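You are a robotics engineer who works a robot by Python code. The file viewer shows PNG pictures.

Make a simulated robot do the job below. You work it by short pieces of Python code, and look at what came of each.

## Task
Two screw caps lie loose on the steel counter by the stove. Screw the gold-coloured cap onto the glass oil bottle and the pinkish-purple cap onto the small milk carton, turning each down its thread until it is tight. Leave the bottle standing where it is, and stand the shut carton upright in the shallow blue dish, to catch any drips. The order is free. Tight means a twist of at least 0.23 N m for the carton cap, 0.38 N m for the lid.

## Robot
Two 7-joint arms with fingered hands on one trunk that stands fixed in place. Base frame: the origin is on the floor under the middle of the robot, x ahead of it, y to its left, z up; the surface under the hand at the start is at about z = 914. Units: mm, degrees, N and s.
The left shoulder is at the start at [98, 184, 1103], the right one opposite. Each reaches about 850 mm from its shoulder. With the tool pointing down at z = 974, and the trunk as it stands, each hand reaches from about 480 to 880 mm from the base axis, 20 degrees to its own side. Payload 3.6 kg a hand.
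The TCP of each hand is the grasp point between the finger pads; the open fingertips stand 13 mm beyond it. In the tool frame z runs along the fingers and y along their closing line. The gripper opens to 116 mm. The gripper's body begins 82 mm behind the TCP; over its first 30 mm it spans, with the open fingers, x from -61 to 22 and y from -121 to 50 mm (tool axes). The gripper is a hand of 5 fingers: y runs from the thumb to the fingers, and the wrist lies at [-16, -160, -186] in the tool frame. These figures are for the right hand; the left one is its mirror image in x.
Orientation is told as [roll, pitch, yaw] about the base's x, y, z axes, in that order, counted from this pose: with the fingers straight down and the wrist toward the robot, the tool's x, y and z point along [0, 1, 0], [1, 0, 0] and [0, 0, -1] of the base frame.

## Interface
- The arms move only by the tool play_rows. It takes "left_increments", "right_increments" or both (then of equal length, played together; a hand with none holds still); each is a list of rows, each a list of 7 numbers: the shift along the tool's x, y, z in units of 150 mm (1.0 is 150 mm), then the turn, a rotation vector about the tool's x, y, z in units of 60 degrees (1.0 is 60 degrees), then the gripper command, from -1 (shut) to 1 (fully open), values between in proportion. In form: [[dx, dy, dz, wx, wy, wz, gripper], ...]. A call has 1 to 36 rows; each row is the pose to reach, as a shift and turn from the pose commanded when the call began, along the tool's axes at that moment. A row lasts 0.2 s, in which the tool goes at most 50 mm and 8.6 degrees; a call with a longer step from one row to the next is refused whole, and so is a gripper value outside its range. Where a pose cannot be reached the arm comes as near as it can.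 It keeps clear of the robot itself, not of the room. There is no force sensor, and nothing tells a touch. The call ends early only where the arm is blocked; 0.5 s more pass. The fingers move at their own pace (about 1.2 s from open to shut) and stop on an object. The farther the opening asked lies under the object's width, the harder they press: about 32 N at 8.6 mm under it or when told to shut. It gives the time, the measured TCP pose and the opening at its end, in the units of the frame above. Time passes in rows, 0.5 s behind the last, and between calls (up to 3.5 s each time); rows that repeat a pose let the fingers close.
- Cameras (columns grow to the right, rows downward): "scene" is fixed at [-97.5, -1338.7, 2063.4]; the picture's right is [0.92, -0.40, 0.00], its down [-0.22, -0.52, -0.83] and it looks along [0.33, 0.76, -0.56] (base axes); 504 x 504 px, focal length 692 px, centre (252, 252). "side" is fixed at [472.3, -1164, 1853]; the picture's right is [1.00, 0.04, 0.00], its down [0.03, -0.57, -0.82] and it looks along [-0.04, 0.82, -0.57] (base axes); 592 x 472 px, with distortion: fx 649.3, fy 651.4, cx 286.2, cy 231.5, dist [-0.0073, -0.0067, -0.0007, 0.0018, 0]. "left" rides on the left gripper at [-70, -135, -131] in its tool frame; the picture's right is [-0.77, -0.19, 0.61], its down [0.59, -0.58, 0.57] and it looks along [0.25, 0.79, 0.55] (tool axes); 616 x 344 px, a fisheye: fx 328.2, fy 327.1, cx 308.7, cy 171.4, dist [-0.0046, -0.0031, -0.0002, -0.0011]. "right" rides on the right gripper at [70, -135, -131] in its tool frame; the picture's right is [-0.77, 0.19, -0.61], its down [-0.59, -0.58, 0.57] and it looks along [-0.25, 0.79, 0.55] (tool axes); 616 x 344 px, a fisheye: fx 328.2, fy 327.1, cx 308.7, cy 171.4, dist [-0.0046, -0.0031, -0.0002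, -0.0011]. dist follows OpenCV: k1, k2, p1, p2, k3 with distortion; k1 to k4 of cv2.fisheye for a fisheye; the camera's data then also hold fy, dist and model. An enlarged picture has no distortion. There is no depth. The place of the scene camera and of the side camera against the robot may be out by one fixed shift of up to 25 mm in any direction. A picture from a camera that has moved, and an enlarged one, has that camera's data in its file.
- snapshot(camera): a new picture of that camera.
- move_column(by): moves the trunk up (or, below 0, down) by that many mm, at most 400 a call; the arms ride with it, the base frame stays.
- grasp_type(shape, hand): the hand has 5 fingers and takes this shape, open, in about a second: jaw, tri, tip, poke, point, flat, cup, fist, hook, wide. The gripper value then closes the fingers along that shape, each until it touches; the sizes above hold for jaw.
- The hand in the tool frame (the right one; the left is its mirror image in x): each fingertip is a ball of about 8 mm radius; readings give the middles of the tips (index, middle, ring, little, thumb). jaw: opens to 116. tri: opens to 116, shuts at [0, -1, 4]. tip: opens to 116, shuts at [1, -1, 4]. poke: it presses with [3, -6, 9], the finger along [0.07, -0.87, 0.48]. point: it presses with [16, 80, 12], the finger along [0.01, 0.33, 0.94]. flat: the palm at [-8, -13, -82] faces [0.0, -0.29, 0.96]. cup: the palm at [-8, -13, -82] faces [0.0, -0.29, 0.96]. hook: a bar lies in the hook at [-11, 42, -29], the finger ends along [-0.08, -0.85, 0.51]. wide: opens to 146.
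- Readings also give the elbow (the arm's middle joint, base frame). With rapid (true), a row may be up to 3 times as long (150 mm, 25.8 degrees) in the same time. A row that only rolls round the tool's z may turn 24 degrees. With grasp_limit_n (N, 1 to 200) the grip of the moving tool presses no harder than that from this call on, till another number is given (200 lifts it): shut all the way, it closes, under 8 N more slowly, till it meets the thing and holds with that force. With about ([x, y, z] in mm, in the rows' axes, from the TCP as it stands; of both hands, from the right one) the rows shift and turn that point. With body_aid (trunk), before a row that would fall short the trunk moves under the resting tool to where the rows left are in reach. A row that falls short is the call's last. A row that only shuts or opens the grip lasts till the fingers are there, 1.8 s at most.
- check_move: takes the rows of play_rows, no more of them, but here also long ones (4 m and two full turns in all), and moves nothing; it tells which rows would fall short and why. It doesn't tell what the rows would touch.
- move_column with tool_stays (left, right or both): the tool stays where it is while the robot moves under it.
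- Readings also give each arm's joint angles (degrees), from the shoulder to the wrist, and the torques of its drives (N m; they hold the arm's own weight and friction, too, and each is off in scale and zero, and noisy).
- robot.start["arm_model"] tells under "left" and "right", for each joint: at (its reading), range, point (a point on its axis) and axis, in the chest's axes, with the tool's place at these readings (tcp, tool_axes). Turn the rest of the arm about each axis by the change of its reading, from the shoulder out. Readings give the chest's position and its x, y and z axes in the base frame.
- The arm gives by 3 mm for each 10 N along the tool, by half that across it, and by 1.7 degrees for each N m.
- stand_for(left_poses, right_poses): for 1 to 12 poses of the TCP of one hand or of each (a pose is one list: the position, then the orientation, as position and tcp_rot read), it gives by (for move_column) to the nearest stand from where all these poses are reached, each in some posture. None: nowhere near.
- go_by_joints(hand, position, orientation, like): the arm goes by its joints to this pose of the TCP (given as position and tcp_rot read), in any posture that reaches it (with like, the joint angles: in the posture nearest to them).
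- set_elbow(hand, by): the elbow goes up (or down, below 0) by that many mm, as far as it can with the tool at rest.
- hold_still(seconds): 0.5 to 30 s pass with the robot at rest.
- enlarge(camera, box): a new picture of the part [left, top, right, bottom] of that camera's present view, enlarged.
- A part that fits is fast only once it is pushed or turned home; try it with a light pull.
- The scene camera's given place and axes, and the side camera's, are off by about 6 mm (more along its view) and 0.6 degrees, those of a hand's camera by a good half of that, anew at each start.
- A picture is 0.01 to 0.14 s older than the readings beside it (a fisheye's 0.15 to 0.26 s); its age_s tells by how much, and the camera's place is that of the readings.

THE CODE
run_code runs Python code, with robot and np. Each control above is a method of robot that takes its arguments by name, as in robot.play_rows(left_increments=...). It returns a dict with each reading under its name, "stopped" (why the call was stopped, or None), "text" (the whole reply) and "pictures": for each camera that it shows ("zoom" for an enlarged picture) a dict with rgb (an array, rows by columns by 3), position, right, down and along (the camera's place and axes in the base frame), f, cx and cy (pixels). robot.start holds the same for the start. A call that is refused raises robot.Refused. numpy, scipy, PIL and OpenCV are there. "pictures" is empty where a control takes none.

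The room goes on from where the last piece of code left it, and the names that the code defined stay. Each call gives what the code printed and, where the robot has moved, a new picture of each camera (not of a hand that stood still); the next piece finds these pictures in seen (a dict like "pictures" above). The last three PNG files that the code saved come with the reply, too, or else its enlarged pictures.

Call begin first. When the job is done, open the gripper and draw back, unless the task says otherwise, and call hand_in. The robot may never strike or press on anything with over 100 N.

Request:
begin()

```text
The code runs in /workdir/runs/start0.
clock: 0.0
left_position: [485.1, 207.8, 1287.5]
left_tcp_rot: [0.0, 0.0, 0.0]
left_width: 116.0
left_shape: jaw
left_fingertips: [[-9.4, 66.3, 4.7], [9.0, 66.6, 4.7], [27.5, 66.2, -0.3], [44.0, 66.2, -19.5], [0.0, -66.9, 4.1]]
left_joint angles: [116.5, 74.3, -32.5, 98.3, 83.3, -115.2, 46.9]
left_joint torques: [12.03, 0.82, 3.71, -2.7, -1.03, 1.3, 0.02]
left_elbow: [282.1, 396.8, 1243.1]
right_position: [555.4, -263.8, 1351.1]
right_tcp_rot: [-0.1, 0.0, 0.0]
right_width: 115.7
right_shape: jaw
right_fingertips: [[9.0, 66.1, 5.1], [-9.9, 65.8, 4.2], [-27.7, 65.9, 0.1], [-44.7, 66.3, -19.4], [-0.8, -66.9, 3.7]]
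right_joint angles: [123.2, 64.3, -30.3, 66.4, 64.4, -115.2, 20.4]
right_joint torques: [12.19, -0.08, 3.84, 0.28, -0.61, 0.95, -0.08]
right_elbow: [303.3, -350.1, 1269.6]
trunk travel left (down, up): [-275.0, 487.0]
chest position: [56.1, -0.5, 1082.8]
chest axes: [[0.9826, 0.0, -0.1858], [0.0, 1.0, 0.0], [0.1858, 0.0, 0.9826]]
at 0 s; pictures: scene, right, left, side
```

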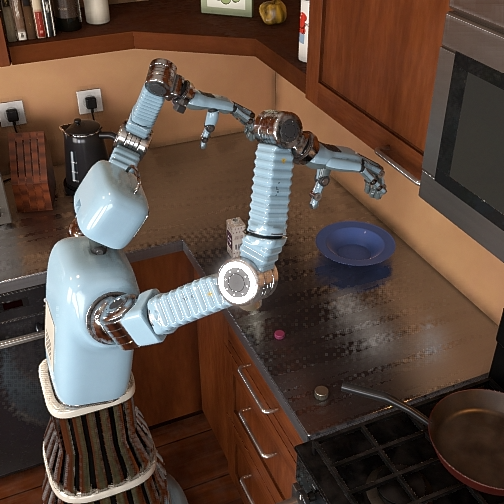

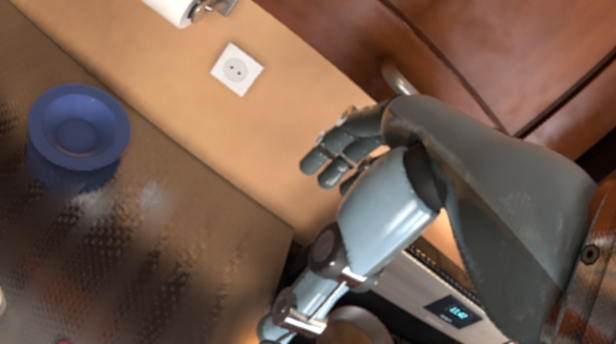

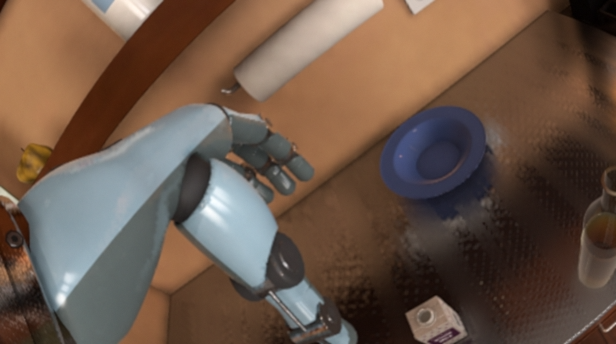

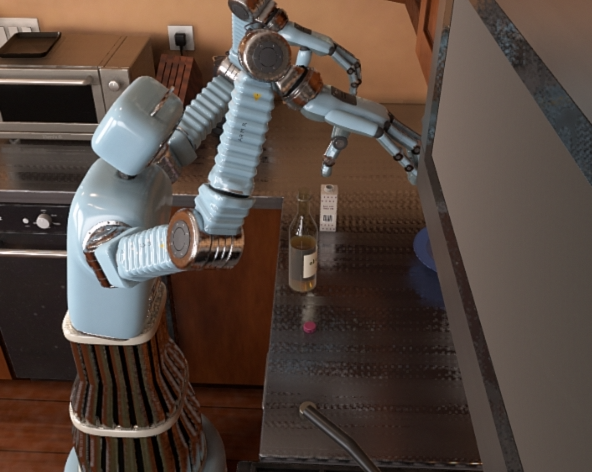

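```python
import json
print({k:(v if k not in ('pictures',) else list(v)) for k,v in robot.start.items()})
for c,p in robot.start['pictures'].items():
    print(c,{k:v for k,v in p.items() if k!='rgb'})
z1=robot.enlarge(camera='side',box=[250,170,370,300])
z2=robot.enlarge(camera='scene',box=[210,200,410,420])
z3=robot.enlarge(camera='side',box=[260,300,380,440])
print({k:v for k,v in z1['pictures']['zoom'].items() if k!='rgb'})
```

```text
{'stopped': None, 'text': 'clock: 0.0\nleft_position: [485.1, 207.8, 1287.5]\nleft_tcp_rot: [0.0, 0.0, 0.0]\nleft_width: 116.0\nleft_shape: jaw\nleft_fingertips: [[-9.4, 66.3, 4.7], [9.0, 66.6, 4.7], [27.5, 66.2, -0.3], [44.0, 66.2, -19.5], [0.0, -66.9, 4.1]]\nleft_joint angles: [116.5, 74.3, -32.5, 98.3, 83.3, -115.2, 46.9]\nleft_joint torques: [12.03, 0.82, 3.71, -2.7, -1.03, 1.3, 0.02]\nleft_elbow: [282.1, 396.8, 1243.1]\nright_position: [555.4, -263.8, 1351.1]\nright_tcp_rot: [-0.1, 0.0, 0.0]\nright_width: 115.7\nright_shape: jaw\nright_fingertips: [[9.0, 66.1, 5.1], [-9.9, 65.8, 4.2], [-27.7, 65.9, 0.1], [-44.7, 66.3, -19.4], [-0.8, -66.9, 3.7]]\nright_joint angles: [123.2, 64.3, -30.3, 66.4, 64.4, -115.2, 20.4]\nright_joint torques: [12.19, -0.08, 3.84, 0.28, -0.61, 0.95, -0.08]\nright_elbow: [303.3, -350.1, 1269.6]\ntrunk travel left (down, up): [-275.0, 487.0]\nchest position: [56.1, -0.5, 1082.8]\nchest axes: [[0.9826, 0.0, -0.1858], [0.0, 1.0, 0.0], [0.1858, 0.0, 0.9826]]', 'clock': 0.0, 'left_position': [485.1, 207.8, 1287.5], 'left_tcp_rot': [0.0, 0.0, 0.0], 'left_width': 116.0, 'left_shape': 'jaw', 'left_fingertips': [[-9.4, 66.3, 4.7], [9.0, 66.6, 4.7], [27.5, 66.2, -0.3], [44.0, 66.2, -19.5], [0.0, -66.9, 4.1]], 'left_joint angles': [116.5, 74.3, -32.5, 98.3, 83.3, -115.2, 46.9], 'left_joint torques': [12.03, 0.82, 3.71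, -2.7, -1.03, 1.3, 0.02], 'left_elbow': [282.1, 396.8, 1243.1], 'right_position': [555.4, -263.8, 1351.1], 'right_tcp_rot': [-0.1, 0.0, 0.0], 'right_width': 115.7, 'right_shape': 'jaw', 'right_fingertips': [[9.0, 66.1, 5.1], [-9.9, 65.8, 4.2], [-27.7, 65.9, 0.1], [-44.7, 66.3, -19.4], [-0.8, -66.9, 3.7]], 'right_joint angles': [123.2, 64.3, -30.3, 66.4, 64.4, -115.2, 20.4], 'right_joint torques': [12.19, -0.08, 3.84, 0.28, -0.61, 0.95, -0.08], 'right_elbow': [303.3, -350.1, 1269.6], 'trunk travel left (down, up)': [-275.0, 487.0], 'chest position': [56.1, -0.5, 1082.8], 'chest axes': [[0.9826, 0.0, -0.1858], [0.0, 1.0, 0.0], [0.1858, 0.0, 0.9826]], 'pictures': ['scene', 'right', 'left', 'side'], 'arm_model': {'left': {'at': [116.46, 74.3, -32.52, 98.31, 83.28, -115.17, 46.93], 'range': [[-66.0, 170.0], [-23.0, 147.0], [-147.0, 147.0], [2.0, 144.0], [-164.0, 164.0], [-115.0, 115.0], [-172.0, 172.0]], 'point': [[19.6, 124.6, 0.0], [37.6, 184.0, 27.8], [83.1, 252.4, 72.7], [190.0, 395.7, 201.5], [200.2, 353.5, 287.8], [192.0, 224.0, 434.6], [239.0, 224.0, 406.0]], 'axis': [[0.0001, -0.9553, -0.2955], [-0.4458, -0.2646, 0.8551], [-0.4859, -0.7308, -0.4794], [0.8736, -0.3883, -0.2934], [0.0423, 0.6611, -0.7491], [-0.3794, -0.683, -0.6242], [-0.8545, 0.0, 0.5194]], 'slides': [False, False, False, False, False, False, False], 'tcp': [383.9, 207.8, 281.2], 'tool_axes': [[-0.0001, 1.0, 0.0], [0.9826, 0.0001, 0.1858], [0.1858, 0.0, -0.9826]]}, 'right': {'at': [123.24, 64.31, -30.33, 66.42, 64.4, -115.16, 20.39], 'range': [[-66.0, 170.0], [-23.0, 147.0], [-147.0, 147.0], [2.0, 144.0], [-164.0, 164.0], [-115.0, 115.0], [-172.0, 172.0]], 'point': [[19.6, -124.6, 0.0], [36.4, -183.4, 29.8], [89.6, -238.6, 83.4], [209.1, -349.9, 231.4], [233.3, -343.6, 324.7], [248.5, -281.9, 510.0],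 [295.5, -281.8, 481.4]], 'axis': [[-0.0001, -0.9553, 0.2955], [0.5485, -0.2472, -0.7988], [0.5689, -0.5899, 0.5731], [-0.8059, -0.5387, 0.2455], [0.0773, 0.3154, 0.9458], [0.1811, -0.9373, 0.2977], [0.8545, 0.0001, -0.5194]], 'slides': [False, False, False, False, False, False, False], 'tcp': [440.4, -265.6, 356.6], 'tool_axes': [[-0.0001, 1.0, 0.0], [0.9826, 0.0001, 0.1858], [0.1858, 0.0, -0.9826]]}}}
scene {'position': array([  -97.5, -1338.7,  2063.4]), 'right': array([ 0.9172, -0.3984,  0.    ]), 'down': array([-0.2248, -0.5176, -0.8256]), 'along': array([ 0.3289,  0.7572, -0.5643]), 'f': 692.4, 'cx': 252.0, 'cy': 252.0, 'age_s': 0.114}
right {'position': array([ 420.8, -197.6, 1482. ]), 'right': array([ 0.186 , -0.7696,  0.6108]), 'down': array([-0.5782, -0.5884, -0.5651]), 'along': array([ 0.7943, -0.2481, -0.5545]), 'f': 328.2, 'cx': 308.7, 'cy': 171.4, 'fy': 327.1, 'dist': array([-0.0046, -0.0031, -0.0002, -0.0011]), 'model': 'fisheye', 'age_s': 0.202}
left {'position': array([ 349.9,  138. , 1418.5]), 'right': array([-0.1874, -0.7694, -0.6107]), 'down': array([-0.5775,  0.5892, -0.5651]), 'along': array([ 0.7946,  0.2467, -0.5548]), 'f': 328.2, 'cx': 308.7, 'cy': 171.4, 'fy': 327.1, 'dist': array([-0.0046, -0.0031, -0.0002, -0.0011]), 'model': 'fisheye', 'age_s': 0.192}
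side {'position': array([  472.3, -1164. ,  1853. ]), 'right': array([0.999 , 0.0444, 0.    ]), 'down': array([ 0.0253, -0.5692, -0.8218]), 'along': array([-0.0365,  0.821 , -0.5698]), 'f': 649.3, 'cx': 286.2, 'cy': 231.5, 'fy': 651.4, 'dist': array([-0.0073, -0.0067, -0.0007,  0.0018,  0.    ]), 'model': 'radial', 'age_s': 0.098}
{'position': array([  472.3, -1164. ,  1853. ]), 'right': array([0.999 , 0.0444, 0.    ]), 'down': array([ 0.0253, -0.5692, -0.8218]), 'along': array([-0.0365,  0.821 , -0.5698]), 'f': 2385.5, 'cx': 208.5, 'cy': 225.0, 'age_s': 0.098}
at 0 s; pictures: 002_zoom.png, 003_zoom.png, 004_zoom.png
```

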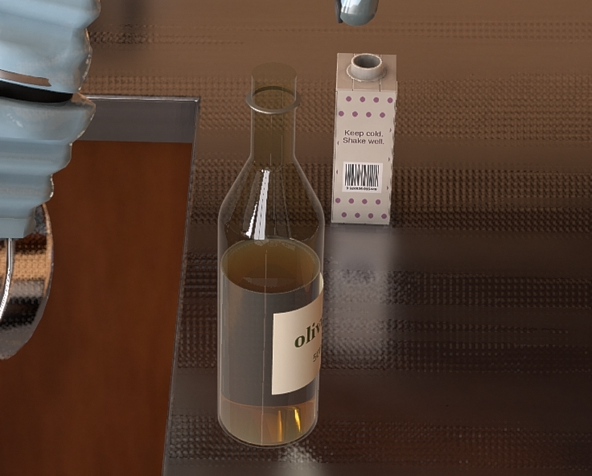

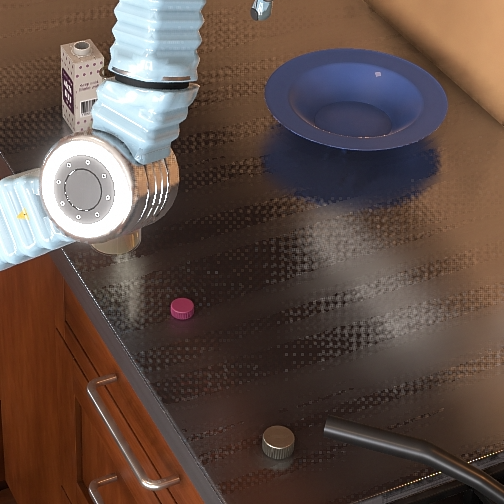

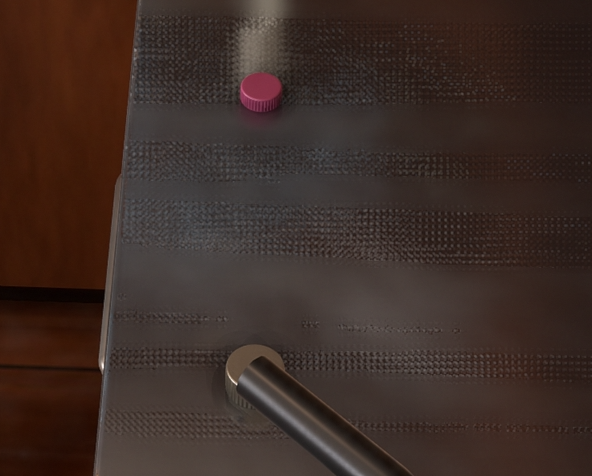

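```python
import cv2, os
from PIL import Image, ImageDraw
from scipy.spatial.transform import Rotation as Rot
np.set_printoptions(precision=1,suppress=True)
def ray(p,u,v):
    f=p['f']; fy=p.get('fy',f)
    K=np.array([[f,0,p['cx']],[0,fy,p['cy']],[0,0,1.]])
    pt=np.array([[[u,v]]],float)
    if p.get('model')=='fisheye':
        x,y=(u-p['cx'])/f,(v-p['cy'])/fy
        td=np.hypot(x,y); k=p['dist']; t=td
        for i in range(20): t=td/(1+k[0]*t**2+k[1]*t**4+k[2]*t**6+k[3]*t**8)
        s=np.sin(t)/max(td,1e-9); d=np.array([x*s,y*s,np.cos(t)])
    elif 'dist' in p:
        x,y=cv2.undistortPoints(pt,K,np.array(p['dist']))[0,0]; d=np.array([x,y,1])
    else: d=np.array([(u-p['cx'])/f,(v-p['cy'])/fy,1])
    d=d[0]*p['right']+d[1]*p['down']+d[2]*p['along']
    return np.array(p['position'],float),d/np.linalg.norm(d)
def proj(p,X):
    X=np.array(X,float)-p['position']; c=np.array([X@p['right'],X@p['down'],X@p['along']])
    f=p['f']; fy=p.get('fy',f)
    if p.get('model')=='fisheye':
        r=np.hypot(c[0],c[1]); t=np.arctan2(r,c[2]); k=p['dist']
        td=t*(1+k[0]*t**2+k[1]*t**4+k[2]*t**6+k[3]*t**8)
        x,y=c[0]/r*td,c[1]/r*td
    else:
        x,y=c[0]/c[2],c[1]/c[2]
        if 'dist' in p:
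            k=p['dist']; r2=x*x+y*y; s=1+k[0]*r2+k[1]*r2*r2
            x,y=x*s+2*k[2]*x*y+k[3]*(r2+2*x*x), y*s+k[2]*(r2+2*y*y)+2*k[3]*x*y
    return np.array([f*x+p['cx'],fy*y+p['cy']])
def onz(p,u,v,z):
    o,d=ray(p,u,v); return o+d*(z-o[2])/d[2]
def tri(*obs):
    A=np.zeros((3,3));b=np.zeros(3);R=[ray(*o) for o in obs]
    for o,d in R:
        M=np.eye(3)-np.outer(d,d);A+=M;b+=M@o
    X=np.linalg.solve(A,b)
    return X,[round(float(np.linalg.norm(np.cross(X-o,d))),1) for o,d in R]
Z1,Z2,Z3=[z['pictures']['zoom'] for z in (z1,z2,z3)]
S=robot.start['pictures']
print('pink',tri((Z2,182,305),(Z3,261,86)), onz(Z2,182,305,926), onz(Z3,261,86,926))
print('gold',tri((Z2,278,437),(Z3,254,368)))
print('carton neck',tri((Z2,81,45),(Z1,366,62),(S['left'],426,315)))
print('carton base', onz(Z1,332,223,914), onz(Z1,390,223,914))
print('bottle base',onz(Z1,268,418,914), onz(Z1,220,418,914),onz(Z1,316,418,914))
print('bottle top',tri((Z1,274,75),(S['left'],613,178)))
print('dish',tri((Z2,356,98),(S['left'],434,151),(S['right'],79,126)))
print('handle tip',tri((Z2,327,427),(Z3,250,372)))
```

```text
pink (array([ 476.6, -185.6,  943.7]), [0.0, 0.0]) [ 485.6 -167.5  926. ] [ 476.7 -166.6  926. ]
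gold (array([ 476.1, -402.4,  949.1]), [0.4, 0.4])
carton neck (array([ 517.3,  219.7, 1027.4]), [10.0, 1.7, 9.6])
carton base [497.4 195.2 914. ] [537.5 197.  914. ]
bottle base [458.2 -18.7 914. ] [428.6 -20.1 914. ] [487.9 -17.4 914. ]
bottle top (array([ 453.8,   -8.9, 1153.9]), [4.4, 4.4])
dish (array([830.7,  77. , 945.3]), [15.0, 8.6, 8.4])
handle tip (array([ 473.9, -486. , 1043.2]), [1.2, 1.2])
at 0 s; pictures: none, as the robot has not moved
```

```python
AM=robot.start['arm_model']
R0=np.array([[0,1,0],[1,0,0],[0,0,-1.]]).T
def rpy2R(r): return Rot.from_euler('xyz',r,degrees=True).as_matrix()@R0
def R2rpy(R): return Rot.from_matrix(R@R0.T).as_euler('xyz',degrees=True)
def fk(hand,q,cp,ca,full=False):
    m=AM[hand]; R=np.eye(3); t=np.zeros(3); pts=[];axs=[]
    for i in range(7):
        p=np.array(m['point'][i]); a=np.array(m['axis'][i]); a=a/np.linalg.norm(a)
        pts.append(R@p+t); axs.append(R@a)
        Ri=Rot.from_rotvec(a*np.radians(q[i]-m['at'][i])).as_matrix()
        t=t+R@(p-Ri@p); R=R@Ri
    C=np.array(ca).T
    P=C@(R@np.array(m['tcp'])+t)+cp; RR=C@R@np.array(m['tool_axes']).T
    if full: return P,RR,[C@p+cp for p in pts],[C@a for a in axs]
    return P,RR
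st=robot.start
cp0=np.array(st['chest position']);ca0=np.array(st['chest axes'])
for h in ('left','right'):
    P,R,pts,ax=fk(h,st[h+'_joint angles'],cp0,ca0,True); print(P,R2rpy(R),np.array(pts))
z1=robot.enlarge(camera='scene',box=[252,0,504,252])
z2=robot.enlarge(camera='left',box=[380,270,490,344])
z3=robot.enlarge(camera='left',box=[520,150,616,300])
print(robot.stand_for(right_poses=[[458,-19,1160,0,0,y] for y in (-20,0,30,60,90,120)]))
```

```text
[ 485.3  207.3 1288.1] [ 0. -0. -0.] [[  75.4  124.1 1079.2]
 [  98.2  183.5 1103.1]
 [ 151.2  251.9 1138.8]
 [ 280.2  395.2 1245.6]
 [ 306.1  353.  1328.6]
 [ 325.2  223.5 1474.4]
 [ 366.1  223.5 1437.6]]
[ 555.1 -266.2 1351. ] [ 0.   0.1 -0. ] [[  75.4 -125.1 1079.2]
 [  97.4 -183.9 1105.3]
 [ 159.7 -239.1 1148.1]
 [ 304.7 -350.4 1271.2]
 [ 345.8 -344.1 1358.3]
 [ 395.3 -282.5 1537.6]
 [ 436.1 -282.4 1500.7]]
{'stopped': None, 'text': 'by: 0.0', 'by': 0.0, 'pictures': {}}
at 0 s; pictures: scene, side, 005_zoom.png, 006_zoom.png, 007_zoom.png
```

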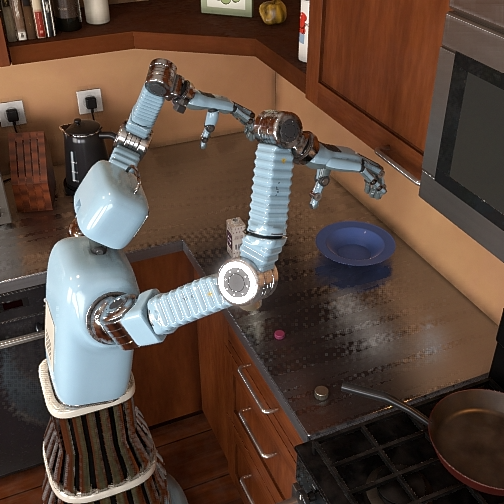

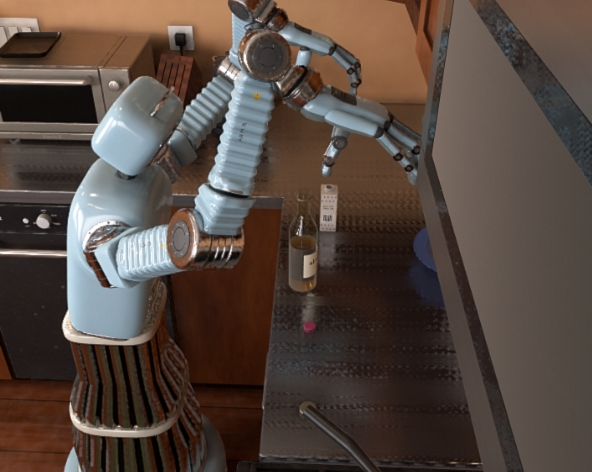

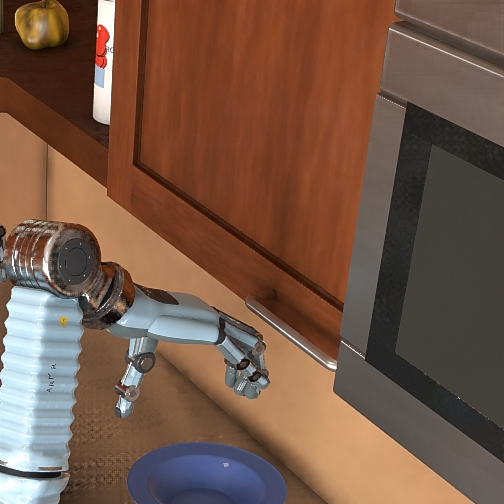

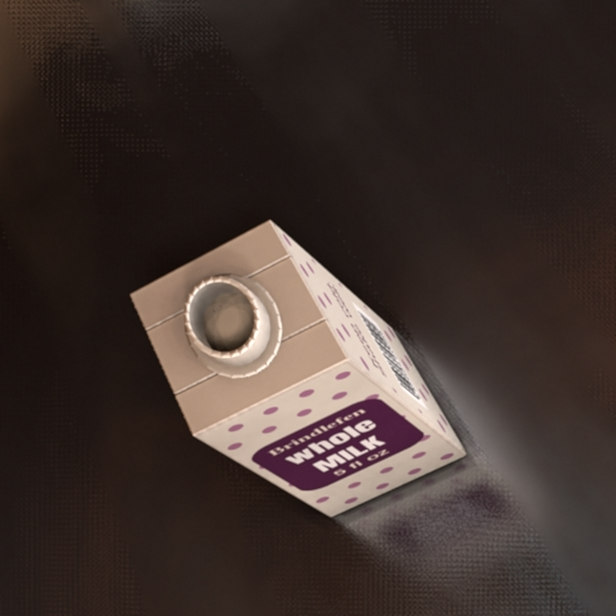

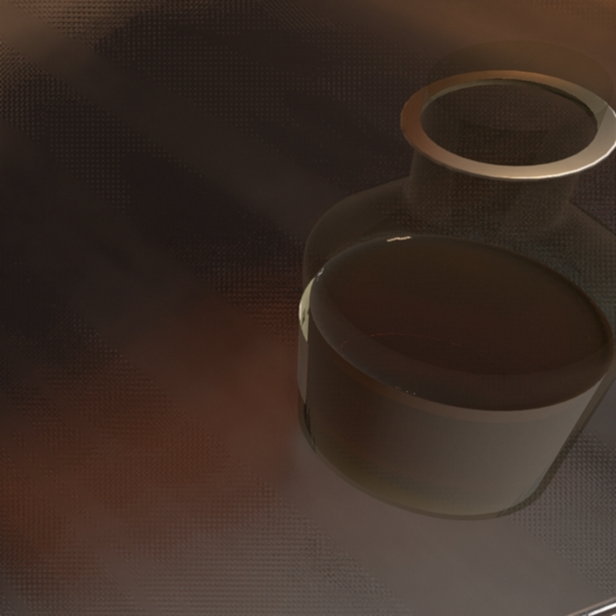

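```python
L1=z2['pictures']['zoom']; L2=z3['pictures']['zoom']
print({k:v for k,v in L1.items() if k!='rgb'})
b1=onz(L1,333,517,914); b2=onz(L1,466,455,914); print('base corners',b1,b2,np.linalg.norm(b1-b2))
def vert(p,u,v,xy):
    o,d=ray(p,u,v); t=((np.array(xy[:2])-o[:2])@d[:2])/(d[:2]@d[:2]); return o+t*d
t1=vert(L1,194,434,b1); t2=vert(L1,348,357,b2); print(t1,t2)
zt=(t1[2]+t2[2])/2
C=[onz(L1,u,v,zt) for u,v in [(194,434),(348,357),(271,220),(130,295)]]; print(np.array(C),np.mean(C,0))
print(vert(L1,222,316,np.mean(C,0)))
state={}
def upd(r):
    for k,v in r.items():
        if k not in('text','pictures','stopped'): state[k]=v
    if r.get('stopped'): print('STOPPED:',r['stopped'])
    return r
upd({k:v for k,v in st.items() if k!='arm_model'})
def show(h=None):
    for hh in ([h] if h else ['left','right']):
        print(hh,state[hh+'_position'],state[hh+'_tcp_rot'],'w',state[hh+'_width'],'q',state[hh+'_joint angles'],'elb',state[hh+'_elbow'])
    print('t',state['clock'],'chest',state['chest position'],state['chest axes'][0])
cmd={h:[np.array(st[h+'_position'],float),rpy2R(st[h+'_tcp_rot'])] for h in('left','right')}
grip={'left':1.0,'right':1.0}
def meas(h): return np.array(state[h+'_position'],float),rpy2R(state[h+'_tcp_rot'])
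def rows_for(h,poses,gs=None,base=None):
    P0,Rc=base or cmd[h]; out=[]
    for i,(P,R) in enumerate(poses):
        d=Rc.T@(P-P0)/150; w=Rot.from_matrix(Rc.T@R).as_rotvec(degrees=True)/60
        out.append([*map(float,d),*map(float,w),float(grip[h] if gs is None else gs[i])])
    return out
def interp(a,b,step=30,astep=6,n=None):
    (P0,Ra),(P1,Rb)=a,b
    w=Rot.from_matrix(Ra.T@Rb).as_rotvec()
    if n is None: n=max(1,int(np.ceil(np.linalg.norm(P1-P0)/step)),int(np.ceil(np.degrees(np.linalg.norm(w))/astep)))
    return [(P0+(P1-P0)*(i/n),Ra@Rot.from_rotvec(w*i/n).as_matrix()) for i in range(1,n+1)]
def asR(r):
    r=np.array(r,float); return r if r.shape==(3,3) else rpy2R(r)
def play(h,poses,gs=None,**kw):
    r=None
    for i in range(0,len(poses),36):
        ch=poses[i:i+36]; g=None if gs is None else gs[i:i+36]
        r=upd(robot.play_rows(**{h+'_increments':rows_for(h,ch,g)},**kw))
        if g is not None: grip[h]=g[-1]
        cmd[h]=[ch[-1][0].copy(),ch[-1][1].copy()]
        P,R=meas(h); e=np.linalg.norm(P-cmd[h][0]); ea=np.degrees(Rot.from_matrix(R.T@cmd[h][1]).magnitude())
        if r['stopped'] or e>8 or ea>5:
            print('!! off by',e,ea); print(r['text'][:600]); raise RuntimeError('move fell short')
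    return r
def move(h,P=None,R=None,step=30,astep=6,**kw):
    P=cmd[h][0] if P is None else np.array(P,float); R=cmd[h][1] if R is None else asR(R)
    return play(h,interp(cmd[h],(P,R),step,astep),**kw)
def check(h,wps):
    poses=[(np.array(P,float),asR(R)) for P,R in wps]
    return robot.check_move(**{h+'_increments':rows_for(h,poses)})['text']
def resync(h): cmd[h]=list(meas(h))
print(check('right',[([480,-200,1200],[0,0,0]),([480,-180,1050],[0,0,0]),([480,-180,925],[0,0,0])]))
```

```text
{'position': array([ 349.9,  138. , 1418.5]), 'right': array([-0.2, -0.8, -0.6]), 'down': array([-0.6,  0.6, -0.6]), 'along': array([ 0.8,  0.2, -0.6]), 'f': 1313.1, 'cx': -299.4, 'cy': -336.9, 'age_s': 0.192}
base corners [486.3 245.5 914. ] [485.8 199.9 914. ] 45.652243547399415
[ 486.3  245.5 1023.2] [ 486.1  199.3 1022.6]
[[ 486.4  245.6 1022.9]
 [ 485.9  199.2 1022.9]
 [ 524.7  198.6 1022.9]
 [ 525.4  245.4 1022.9]] [ 505.6  222.2 1022.9]
[ 505.6  222.2 1030.8]
right hand would fall short: row 3 (row 3: joint 4, 6 at its end (1 is at the shoulder); short by 50.0 mm and 0.0 degrees; another posture of the arm reaches the last pose; with body_aid the robot looks for a place from which the rows are in reach)
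right fingertips at the last pose, as now bent (base frame): [[546.0, -172.0, 920.0], [546.0, -191.0, 920.0], [546.0, -209.0, 925.0], [546.0, -225.0, 945.0], [413.0, -181.0, 921.0]]
at 0 s; pictures: scene, side
```

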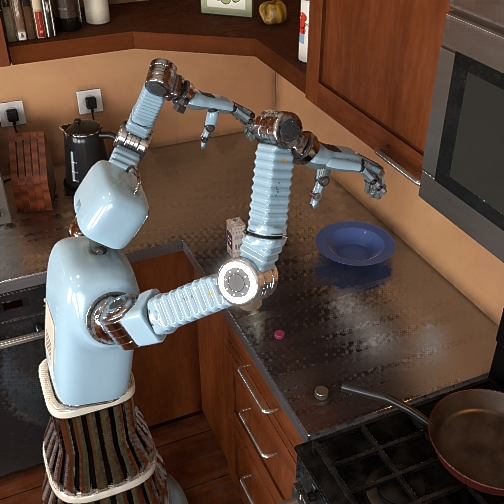

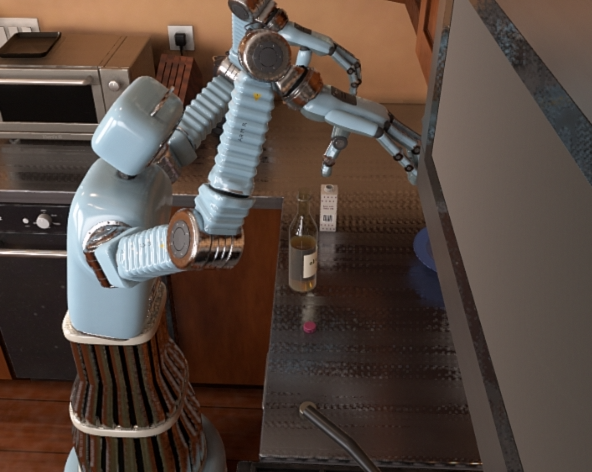

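```python
move('right',[520,-264,1290],[0,0,0]); show()
upd(robot.move_column(by=280,tool_stays='both')); show(); print(state['trunk travel left (down, up)'])
```

```text
left [485.0, 208.3, 1287.8] [0.0, 0.0, 0.0] w 116.0 q [116.0, 74.4, -32.5, 98.6, 83.3, -114.9, 47.0] elb [283.4, 397.8, 1246.5]
right [518.9, -266.0, 1289.5] [-0.1, 0.0, 0.0] w 115.7 q [112.5, 78.3, -32.7, 90.2, 80.6, -109.8, 34.7] elb [269.4, -412.9, 1237.2]
t 1.2 chest [54.6, -1.4, 1085.6] [0.983, -0.0001, -0.1836]
left [485.2, 207.7, 1287.2] [0.0, 0.1, 0.0] w 116.0 q [63.9, 83.4, -39.6, 131.1, 63.7, -79.3, 65.1] elb [183.5, 466.5, 1412.7]
right [520.4, -264.4, 1288.6] [-0.1, 0.1, 0.0] w 115.7 q [61.9, 89.4, -42.2, 121.2, 67.6, -67.8, 54.0] elb [152.3, -478.8, 1424.0]
t 6.1 chest [4.4, 0.7, 1362.8] [0.9999, 0.0, -0.0151]
[-555.0, 207.0]
at 6 s; pictures: scene, right, side
```

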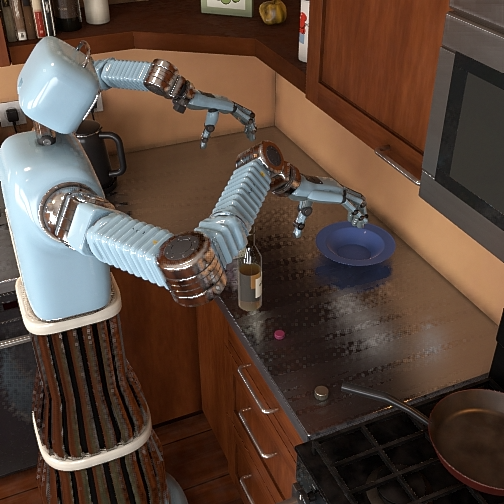

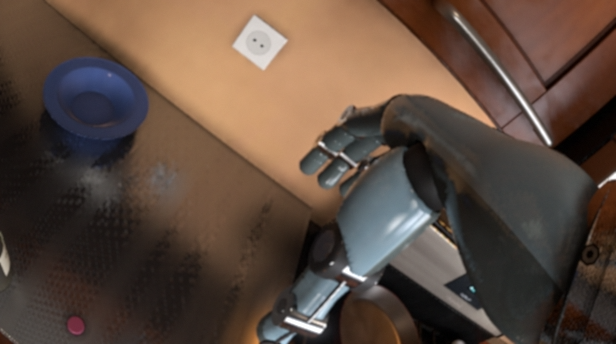

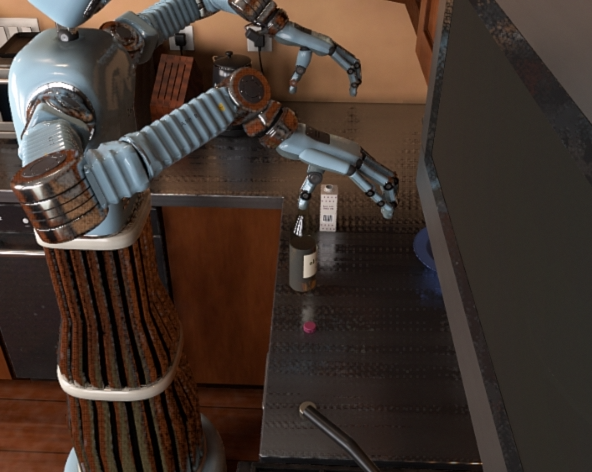

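```python
from scipy.optimize import least_squares
def chest(): return np.array(state['chest position']),np.array(state['chest axes'])
def ik(h,P,R,q0=None,cpa=None,margin=3):
    cp,ca=cpa or chest(); rg=np.array(AM[h]['range']); lo,hi=rg[:,0]+margin,rg[:,1]-margin
    q0=np.clip(np.array(state[h+'_joint angles'] if q0 is None else q0,float),lo+.1,hi-.1); R=asR(R); P=np.array(P,float)
    def f(q):
        p,r=fk(h,q,cp,ca); return np.r_[p-P,Rot.from_matrix(r.T@R).as_rotvec()*300,(q-q0)*0.01]
    s=least_squares(f,q0,bounds=(lo,hi),max_nfev=60); e=f(s.x)
    return s.x,np.linalg.norm(e[:6]),fk(h,s.x,cp,ca,True)[2]
print('L corner',onz(seen['side'],282,196,914),onz(seen['scene'],185,242,914),'edge',onz(seen['side'],260,460,914))
print('cab handle ends',tri((seen['scene'],376,150),(seen['right'],445,8)),tri((seen['scene'],420,183),(seen['right'],548,143)))
print('pink',onz(seen['right'],76,325,924))
print('dish',tri((seen['right'],95,97),(S['left'],434,151)))
for name,P in [('carton',[506,222,1040]),('bottle',[452,-10,1160]),('pink',[476,-170,928]),('gold',[476,-385,930])]:
    q=None
    print(name)
    for y in range(-40,121,20):
        q,e,pts=ik('right',P,[0,0,y],q); print(y,q,round(e,1),pts[3],pts[5])
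```

```text
L corner [393.  359.3 914. ] [409.  332.7 914. ] edge [ 397.7 -486.9  914. ]
cab handle ends (array([ 650.9, -254.8, 1434. ]), [0.2, 0.2]) (array([ 646.5, -415.5, 1435. ]), [3.1, 3.1])
pink [ 467.3 -156.2  924. ]
dish (array([808.8,  76.5, 956.4]), [0.4, 0.4])
carton
-40 [ 90.5 -20.  -90.   40.6  51.4 -94.4 121.3] 27.1 [ 274.4   17.  1317.4] [ 362.9  280.2 1235.6]
-20 [ 90.8 -14.5 -93.8  52.7  47.8 -86.6 114.3] 0.0 [ 293.8   -5.2 1323.7] [ 350.1  261.5 1226.4]
0 [ 91.5  -2.4 -97.1  72.6  42.1 -76.  109.7] 0.0 [ 328.1  -58.9 1342.3] [ 346.   205.8 1226.4]
20 [  91.9    7.2 -100.2   82.9   36.3  -60.1  101.2] 0.0 [ 346.3 -105.4 1357.8] [ 361.2  152.1 1226.4]
40 [  93.    14.  -104.    85.1   34.   -39.2   89.7] 0.0 [ 354.2 -139.7 1373.1] [ 393.8  106.7 1226.4]
60 [  98.9   14.9 -114.9   79.3   35.5  -11.4   82.6] 0.0 [ 353.4 -137.3 1402.7] [ 440.    75.3 1226.4]
80 [ 101.2   10.5 -124.8   65.2   28.3   17.6   83.4] 0.0 [ 348.9 -114.7 1404.3] [ 494.2   61.6 1226.4]
100 [  95.6    1.6 -129.6   38.    20.4   48.7   81.7] 0.0 [ 338.9  -81.8 1357.4] [ 549.7   67.2 1226.4]
120 [  86.1   -6.7 -109.    11.2   -9.7   73.9   77.8] 28.8 [ 316.2  -50.2 1304.4] [ 567.    76.1 1234.2]
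bottle
-40 [  98.    26.9  -88.6  112.1   65.  -112.   142. ] 0.0 [ 354.3 -194.8 1428.7] [ 319.1   80.5 1346.4]
-20 [  98.8   35.4  -91.7  124.2   54.6 -101.   130.1] 0.0 [ 347.2 -238.  1444.4] [ 296.1   29.6 1346.4]
0 [ 98.5  45.8 -94.9 132.3  43.7 -85.4 115.8] 0.0 [ 330.3 -291.8 1454.8] [ 292.   -26.2 1346.4]
20 [ 97.5  56.9 -98.  134.7  36.4 -63.9  98.9] 0.0 [ 302.1 -345.7 1460.9] [ 307.2  -79.9 1346.4]
40 [  99.7   64.6 -104.   130.7   37.3  -37.5   79.4] 0.0 [ 275.2 -376.8 1474.3] [ 339.8 -125.3 1346.4]
60 [ 114.9   61.5 -125.9  120.9   36.2   -4.9   71.3] 0.0 [ 269.4 -350.2 1527.3] [ 386.  -156.7 1346.4]
80 [ 118.8   54.5 -135.   107.9   25.5   22.    71.5] 0.0 [ 282.8 -316.2 1540.8] [ 440.2 -170.4 1346.4]
100 [ 115.9   47.6 -135.    93.    17.3   44.7   67.9] 0.0 [ 304.8 -286.9 1526.5] [ 495.8 -164.8 1346.4]
120 [ 111.8   39.4 -132.9   76.8   10.9   65.5   61.9] 0.0 [ 327.7 -250.6 1501.3] [ 546.1 -140.5 1346.4]
pink
-40 [  40.1   38.6  -70.5  105.     5.1 -100.1  111.5] 0.0 [ 235.3 -341.  1176.4] [ 343.   -79.5 1114.4]
-20 [ 40.2  49.  -75.4 112.1   2.2 -82.7 103.4] 0.0 [ 220.9 -386.6 1205.8] [ 320.1 -130.5 1114.4]
0 [ 41.5  58.7 -79.6 114.   -0.2 -60.7  95.2] 0.0 [ 207.  -422.2 1241.7] [ 316.  -186.2 1114.4]
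20 [ 45.2  65.6 -84.5 110.5  -1.4 -35.9  86.9] 0.0 [ 201.5 -441.7 1276.5] [ 331.2 -239.9 1114.4]
40 [ 53.   68.  -93.  102.   -3.2 -10.5  80.7] 0.0 [ 213.8 -442.4 1305.7] [ 363.8 -285.3 1114.4]
60 [ 59.1  65.4 -98.6  89.6  -9.3  14.2  77.4] 0.0 [ 235.1 -429.  1315.8] [ 410.  -316.7 1114.4]
80 [ 62.2  59.  -99.9  73.9 -14.2  38.3  70.8] 0.0 [ 261.5 -402.9 1307.9] [ 464.2 -330.4 1114.4]
100 [  64.5   48.7 -100.8   54.7  -18.3   61.5   61.5] 0.0 [ 292.4 -358.3 1290.3] [ 519.8 -324.8 1114.4]
120 [  65.5   32.1 -102.9   25.1  -22.4   87.1   47.7] 0.0 [ 319.  -278.5 1256.8] [ 570.1 -300.5 1114.4]
gold
-40 [ 24.1  65.7 -55.2 105.4   7.8 -71.2 102.9] 0.0 [ 137.3 -458.2 1237.7] [ 343.  -294.5 1116.4]
-20 [ 22.   74.2 -58.  105.5   4.7 -48.4  96. ] 0.0 [ 116.  -479.1 1272.3] [ 320.1 -345.5 1116.4]
0 [ 23.   79.6 -61.9  99.9   1.7 -23.3  88.8] 0.0 [ 109.  -488.2 1299.1] [ 316.  -401.2 1116.4]
20 [ 29.1  81.1 -69.4  89.1  -3.8   2.5  84.3] 0.0 [ 120.8 -487.7 1312.6] [ 331.2 -455.  1116.4]
40 [ 34.8  77.3 -73.   73.6 -11.3  28.4  79.1] 0.0 [ 144.2 -478.1 1303.7] [ 363.8 -500.3 1116.4]
60 [ 41.5  68.5 -75.6  52.5 -17.7  54.9  70.3] 0.0 [ 185.4 -452.9 1281.1] [ 410.  -531.7 1116.4]
80 [ 50.9  48.5 -84.7  11.2 -19.1  87.4  53.9] 4.6 [ 258.1 -372.9 1239.2] [ 460.  -541.9 1119. ]
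100 [ 54.9  46.6 -89.1  11.1 -26.   94.3  42.9] 33.3 [ 273.2 -360.1 1248.1] [ 488.1 -517.8 1135.2]
120 [ 58.5  43.7 -91.1  11.1 -36.6 100.1  30.7] 53.8 [ 288.5 -342.6 1255. ] [ 516.8 -484.3 1147.6]
at 6 s; pictures: none, as the robot has not moved
```

```python
upd(robot.grasp_type(shape='tri',hand='right')); print(state['right_fingertips'],state['right_width'])
move('right',[450,-200,1120],[0,0,0]); show('right')
def zoomat(cam,X,half=40,pic=None):
    p=pic or robot.snapshot(camera=cam)['pictures'][cam]
    u,v=proj(p,X); H,W=p['rgb'].shape[:2]
    l,t,r,b=max(0,u-half),max(0,v-half),min(W,u+half),min(H,v+half)
    z=robot.enlarge(camera=cam,box=[int(l),int(t),int(r),int(b)])['pictures']['zoom']
    z['tool']={h:meas(h) for h in('left','right')}
    return z
pv=[]
pv.append(zoomat('right',[467,-156,924],40))
```

```text
[[10.3, 65.1, 4.4], [-9.9, 65.8, 4.2], [-26.5, -25.5, -45.1], [-37.0, -29.1, -53.5], [0.3, -68.4, 4.0]] 106.6
right [449.6, -200.5, 1119.2] [-0.1, 0.0, 0.0] w 115.6 q [41.5, 78.6, -51.4, 140.3, 29.9, -72.3, 79.4] elb [164.4, -474.8, 1336.3]
t 9.1 chest [4.5, 0.8, 1362.8] [0.9999, 0.0, -0.0151]
at 9 s; pictures: scene, right, side, 018_zoom.png
```

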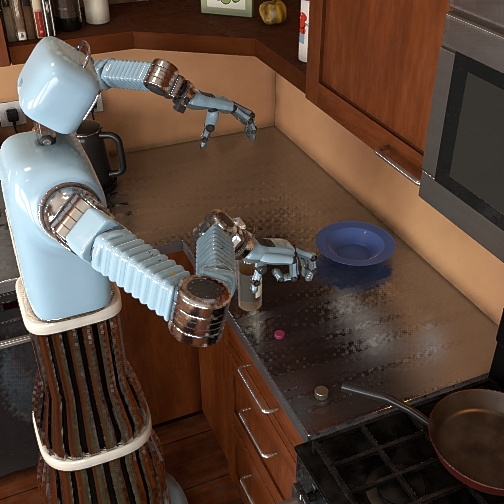

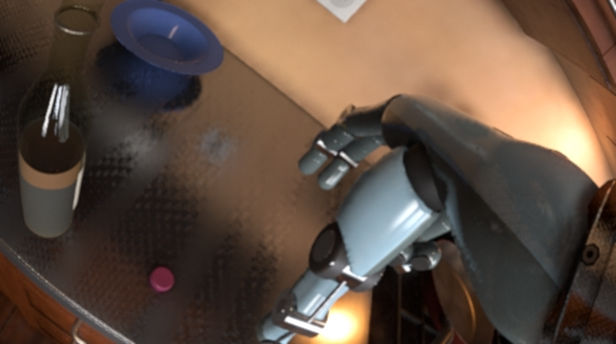

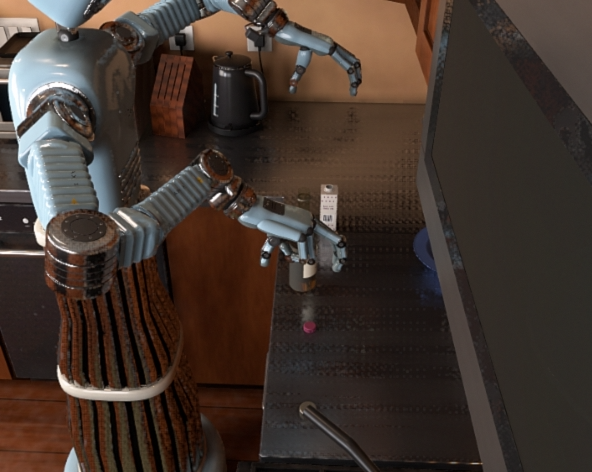

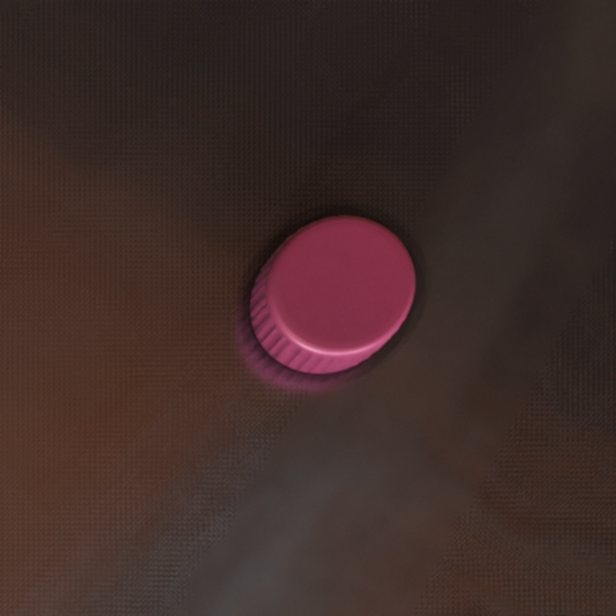

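```python
bv=[]
bv.append(zoomat('right',[452,-10,1140],40))
move('right',[450,-200,1060],[0,0,35]); pv.append(zoomat('right',[467,-156,924],40)); 
move('right',[470,-190,1020],[0,0,-15]); pv.append(zoomat('right',[467,-156,924],40))
move('right',[470,-170,980],[0,0,20]); pv.append(zoomat('right',[467,-156,924],45))
show('right')
def montage(ims,name,cols=2,size=None):
    ims=[Image.fromarray(i) if isinstance(i,np.ndarray) else i for i in ims]
    if size: ims=[i.resize((int(i.width*size/max(i.size)),int(i.height*size/max(i.size)))) for i in ims]
    w=max(i.width for i in ims);h=max(i.height for i in ims); rows=(len(ims)+cols-1)//cols
    M=Image.new('RGB',(w*min(cols,len(ims)),h*rows))
    for k,i in enumerate(ims): M.paste(i,((k%cols)*w,(k//cols)*h))
    M.save(name)
montage([p['rgb'] for p in pv[1:]]+[bv[0]['rgb']],'m.png')
```

```text
right [469.9, -171.0, 980.5] [0.0, -0.4, 20.1] w 115.6 q [32.0, 68.2, -61.4, 119.2, 15.1, -41.2, 64.0] elb [158.9, -461.7, 1260.6]
t 14.7 chest [5.3, 0.3, 1362.4] [0.9999, 0.0, -0.0153]
at 15 s; pictures: scene, right, side, m.png
```

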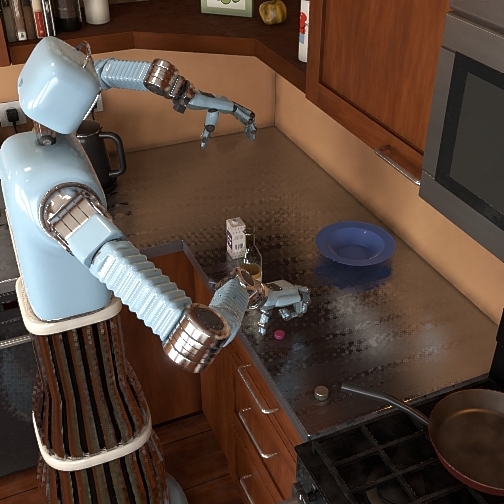

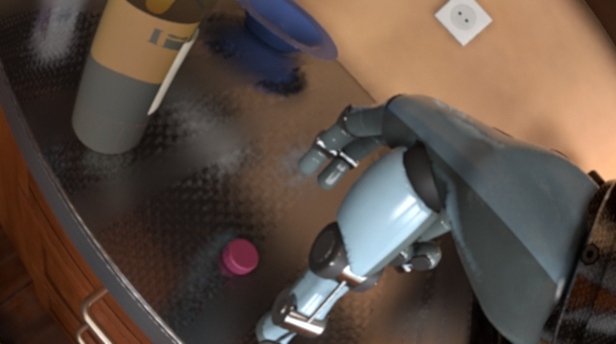

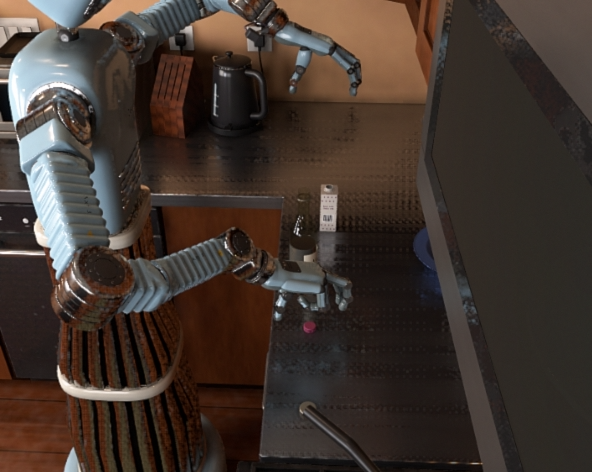

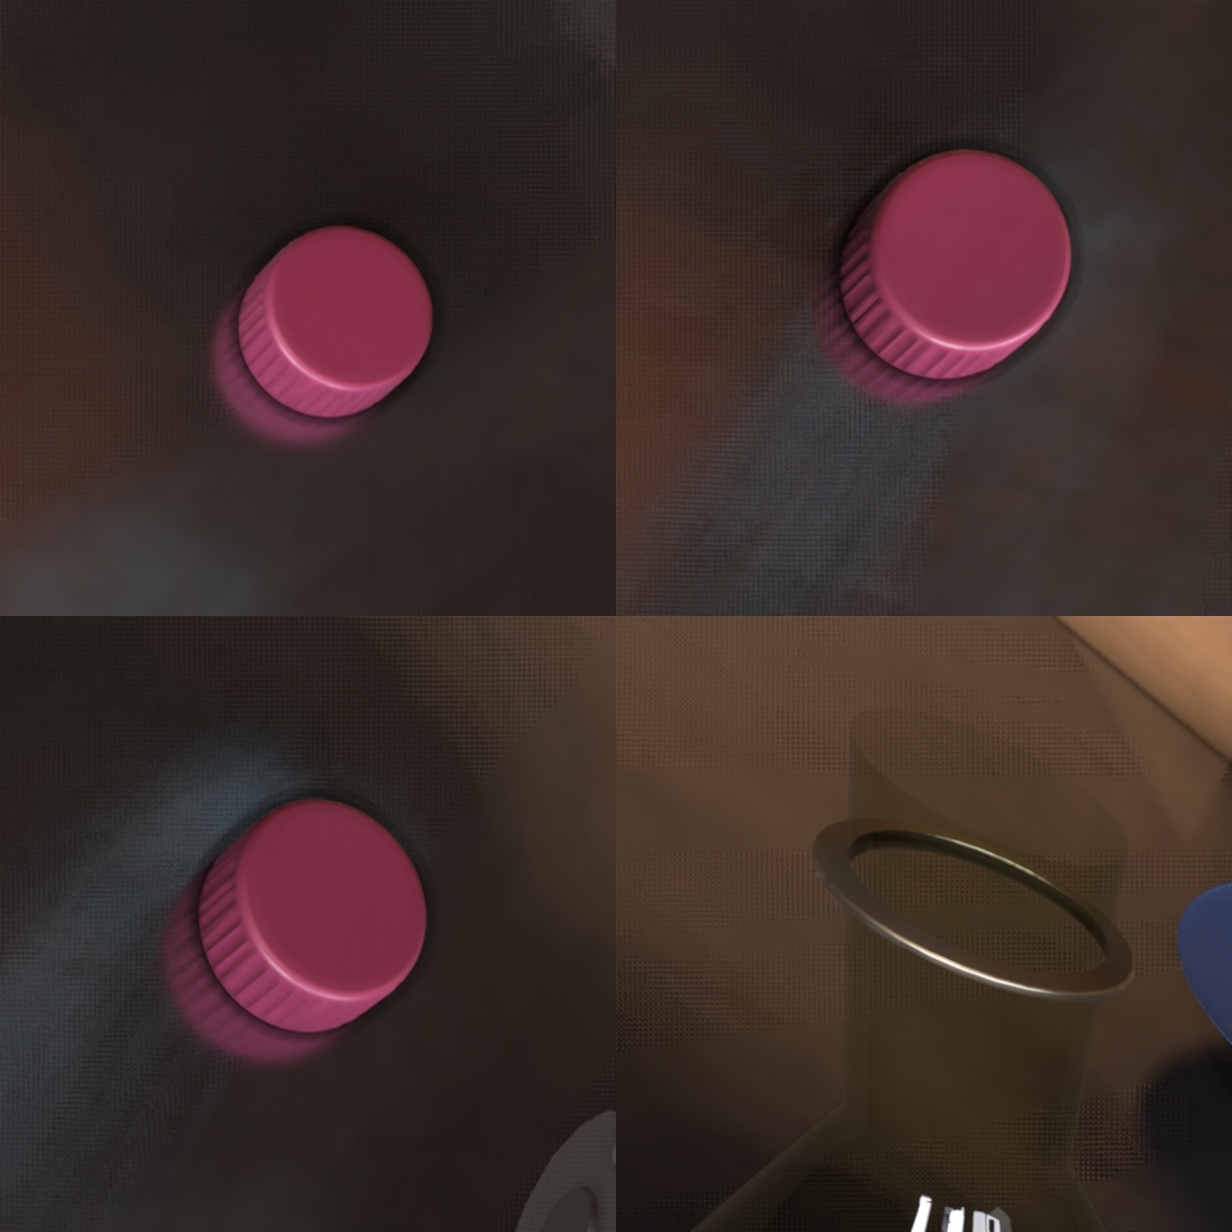

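```python
from scipy.ndimage import map_coordinates, gaussian_filter
def projN(p,X):
    X=np.atleast_2d(X)-p['position']; z=X@p['along']
    if p.get('model'): return np.array([proj(p,x+p['position']) for x in X])
    return np.c_[p['f']*(X@p['right'])/z+p['cx'],p.get('fy',p['f'])*(X@p['down'])/z+p['cy']]
def circ(c,r,ax=(0,0,1),n=120):
    ax=np.array(ax,float);ax/=np.linalg.norm(ax); a=np.cross(ax,[0,1,0.]);a/=np.linalg.norm(a);b=np.cross(ax,a)
    t=np.linspace(0,2*np.pi,n,endpoint=False); return np.array(c)+r*(np.outer(np.cos(t),a)+np.outer(np.sin(t),b))
def cylhull(p,c,r,h,ax=(0,0,1)):
    ax=np.array(ax,float);ax/=np.linalg.norm(ax)
    U=projN(p,np.r_[circ(c,r,ax),circ(np.array(c)+ax*(h-0.6),r,ax),circ(np.array(c)+ax*h,r-0.6,ax)])
    from scipy.spatial import ConvexHull
    return ConvexHull(U)
def hulldist(H,pts): return (pts@H.equations[:,:2].T+H.equations[:,2]).max(1)
def radial_edges(p,c0,rmin,rmax,chan=lambda a:a[...,0],n=60):
    g=gaussian_filter(chan(p['rgb'].astype(float)),1.2); out=[]
    for t in np.linspace(0,2*np.pi,n,endpoint=False):
        rr=np.arange(rmin,rmax,.25); u=c0[0]+rr*np.cos(t); v=c0[1]+rr*np.sin(t)
        s=np.log(map_coordinates(g,[v,u],order=1)+10); k=np.argmin(np.gradient(s)); out.append([u[k]+.5,v[k]+.5])
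    return np.array(out)
E=[radial_edges(p,c,a,b) for p,c,a,b in zip(pv,[(333,295),(336,321),(340,264),(313,300)],[65,82,98,98],[95,108,128,128])]
def corr(p,x,hand='right'):
    # correct a hand camera: x = shift(3) and turn(3, deg) in the tool frame
    P,R=p['tool'][hand]; q=dict(p); dR=Rot.from_rotvec(R@np.radians(x[3:6])).as_matrix()
    q['position']=p['position']+R@x[:3]
    for k in('right','down','along'): q[k]=dR@p[k]
    return q
def res(x,cal):
    o=[]
    for p,e in zip(pv,E):
        q=corr(p,x[5:11]) if cal else p
        o.append(hulldist(cylhull(q,x[:3],x[3],x[4]),e)*np.linalg.norm(p['position']-x[:3])/p['f'])
    o=np.concatenate(o)/0.3/np.sqrt(15)
    return np.r_[o,x[5:8]/2.,x[8:11]/.25]
for cal in(0,1):
    s=least_squares(res,np.r_[467,-156,914,12,11,np.zeros(6)],args=(cal,),loss='soft_l1',f_scale=.3,diff_step=1e-5)
    print(np.round(s.x,2).tolist(),s.cost)
    r=res(s.x,cal)[:240].reshape(4,60)*0.3*np.sqrt(15); print(np.round(np.median(np.abs(r),1),2).tolist())
```

```text
[472.53, -157.57, 908.05, 13.01, 9.87, 0.0, 0.0, 0.0, 0.0, 0.0, 0.0] 72.83976532172191
[2.18, 0.42, 2.05, 1.38]
[469.57, -155.59, 910.88, 13.34, 10.14, -0.0, -25.77, -0.31, -3.36, -1.46, -3.6] 39.62314790813093
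[0.37, 0.59, 0.67, 0.93]
at 15 s; pictures: none, as the robot has not moved
```

```python
ims=[]
for p,e in zip(pv,E):
    f=lambda x: hulldist(cylhull(p,[x[0],x[1],914],x[2],x[3]),e)
    s=least_squares(f,[467,-156,12,11],loss='soft_l1',x_scale=1,diff_step=1e-5); print(np.round(s.x,2).tolist(),np.median(np.abs(f(s.x))),p['position'],p['tool']['right'][0],p['f'],p['cx'],p['cy'],p['age_s'])
    im=Image.fromarray(p['rgb']);d=ImageDraw.Draw(im)
    for u,v in e: d.ellipse([u-2,v-2,u+2,v+2],fill='yellow')
    H=cylhull(p,[*s.x[:2],914],s.x[2],s.x[3]); d.polygon([tuple(a) for a in H.points[H.vertices]],outline='cyan'); ims.append(im)
montage(ims,'m.png')
```

```text
[467.14, -156.32, 12.74, 8.56] 0.18458907016736248 [ 314.7 -131.7 1250.3] [ 449.6 -200.5 1119.2] 1740.9 1205.4 -349.8 0.214
[469.07, -159.41, 12.85, 8.79] 0.34513284541446865 [ 300.4 -222.2 1191.1] [ 450.4 -200.5 1059.3] 2082.7 1027.1 -242.6 0.192
[472.57, -157.59, 12.75, 8.87] 0.4158173638745595 [ 359.1  -86.7 1150.4] [ 468.6 -190.  1021.1] 1952.9 1061.7 -395.4 0.197
[468.75, -155.75, 12.57, 9.14] 0.41519050667581325 [ 319.7 -151.5 1109. ] [ 469.9 -171.   980.5] 1958.5 734.0 -232.9 0.19
at 15 s; pictures: m.png
```

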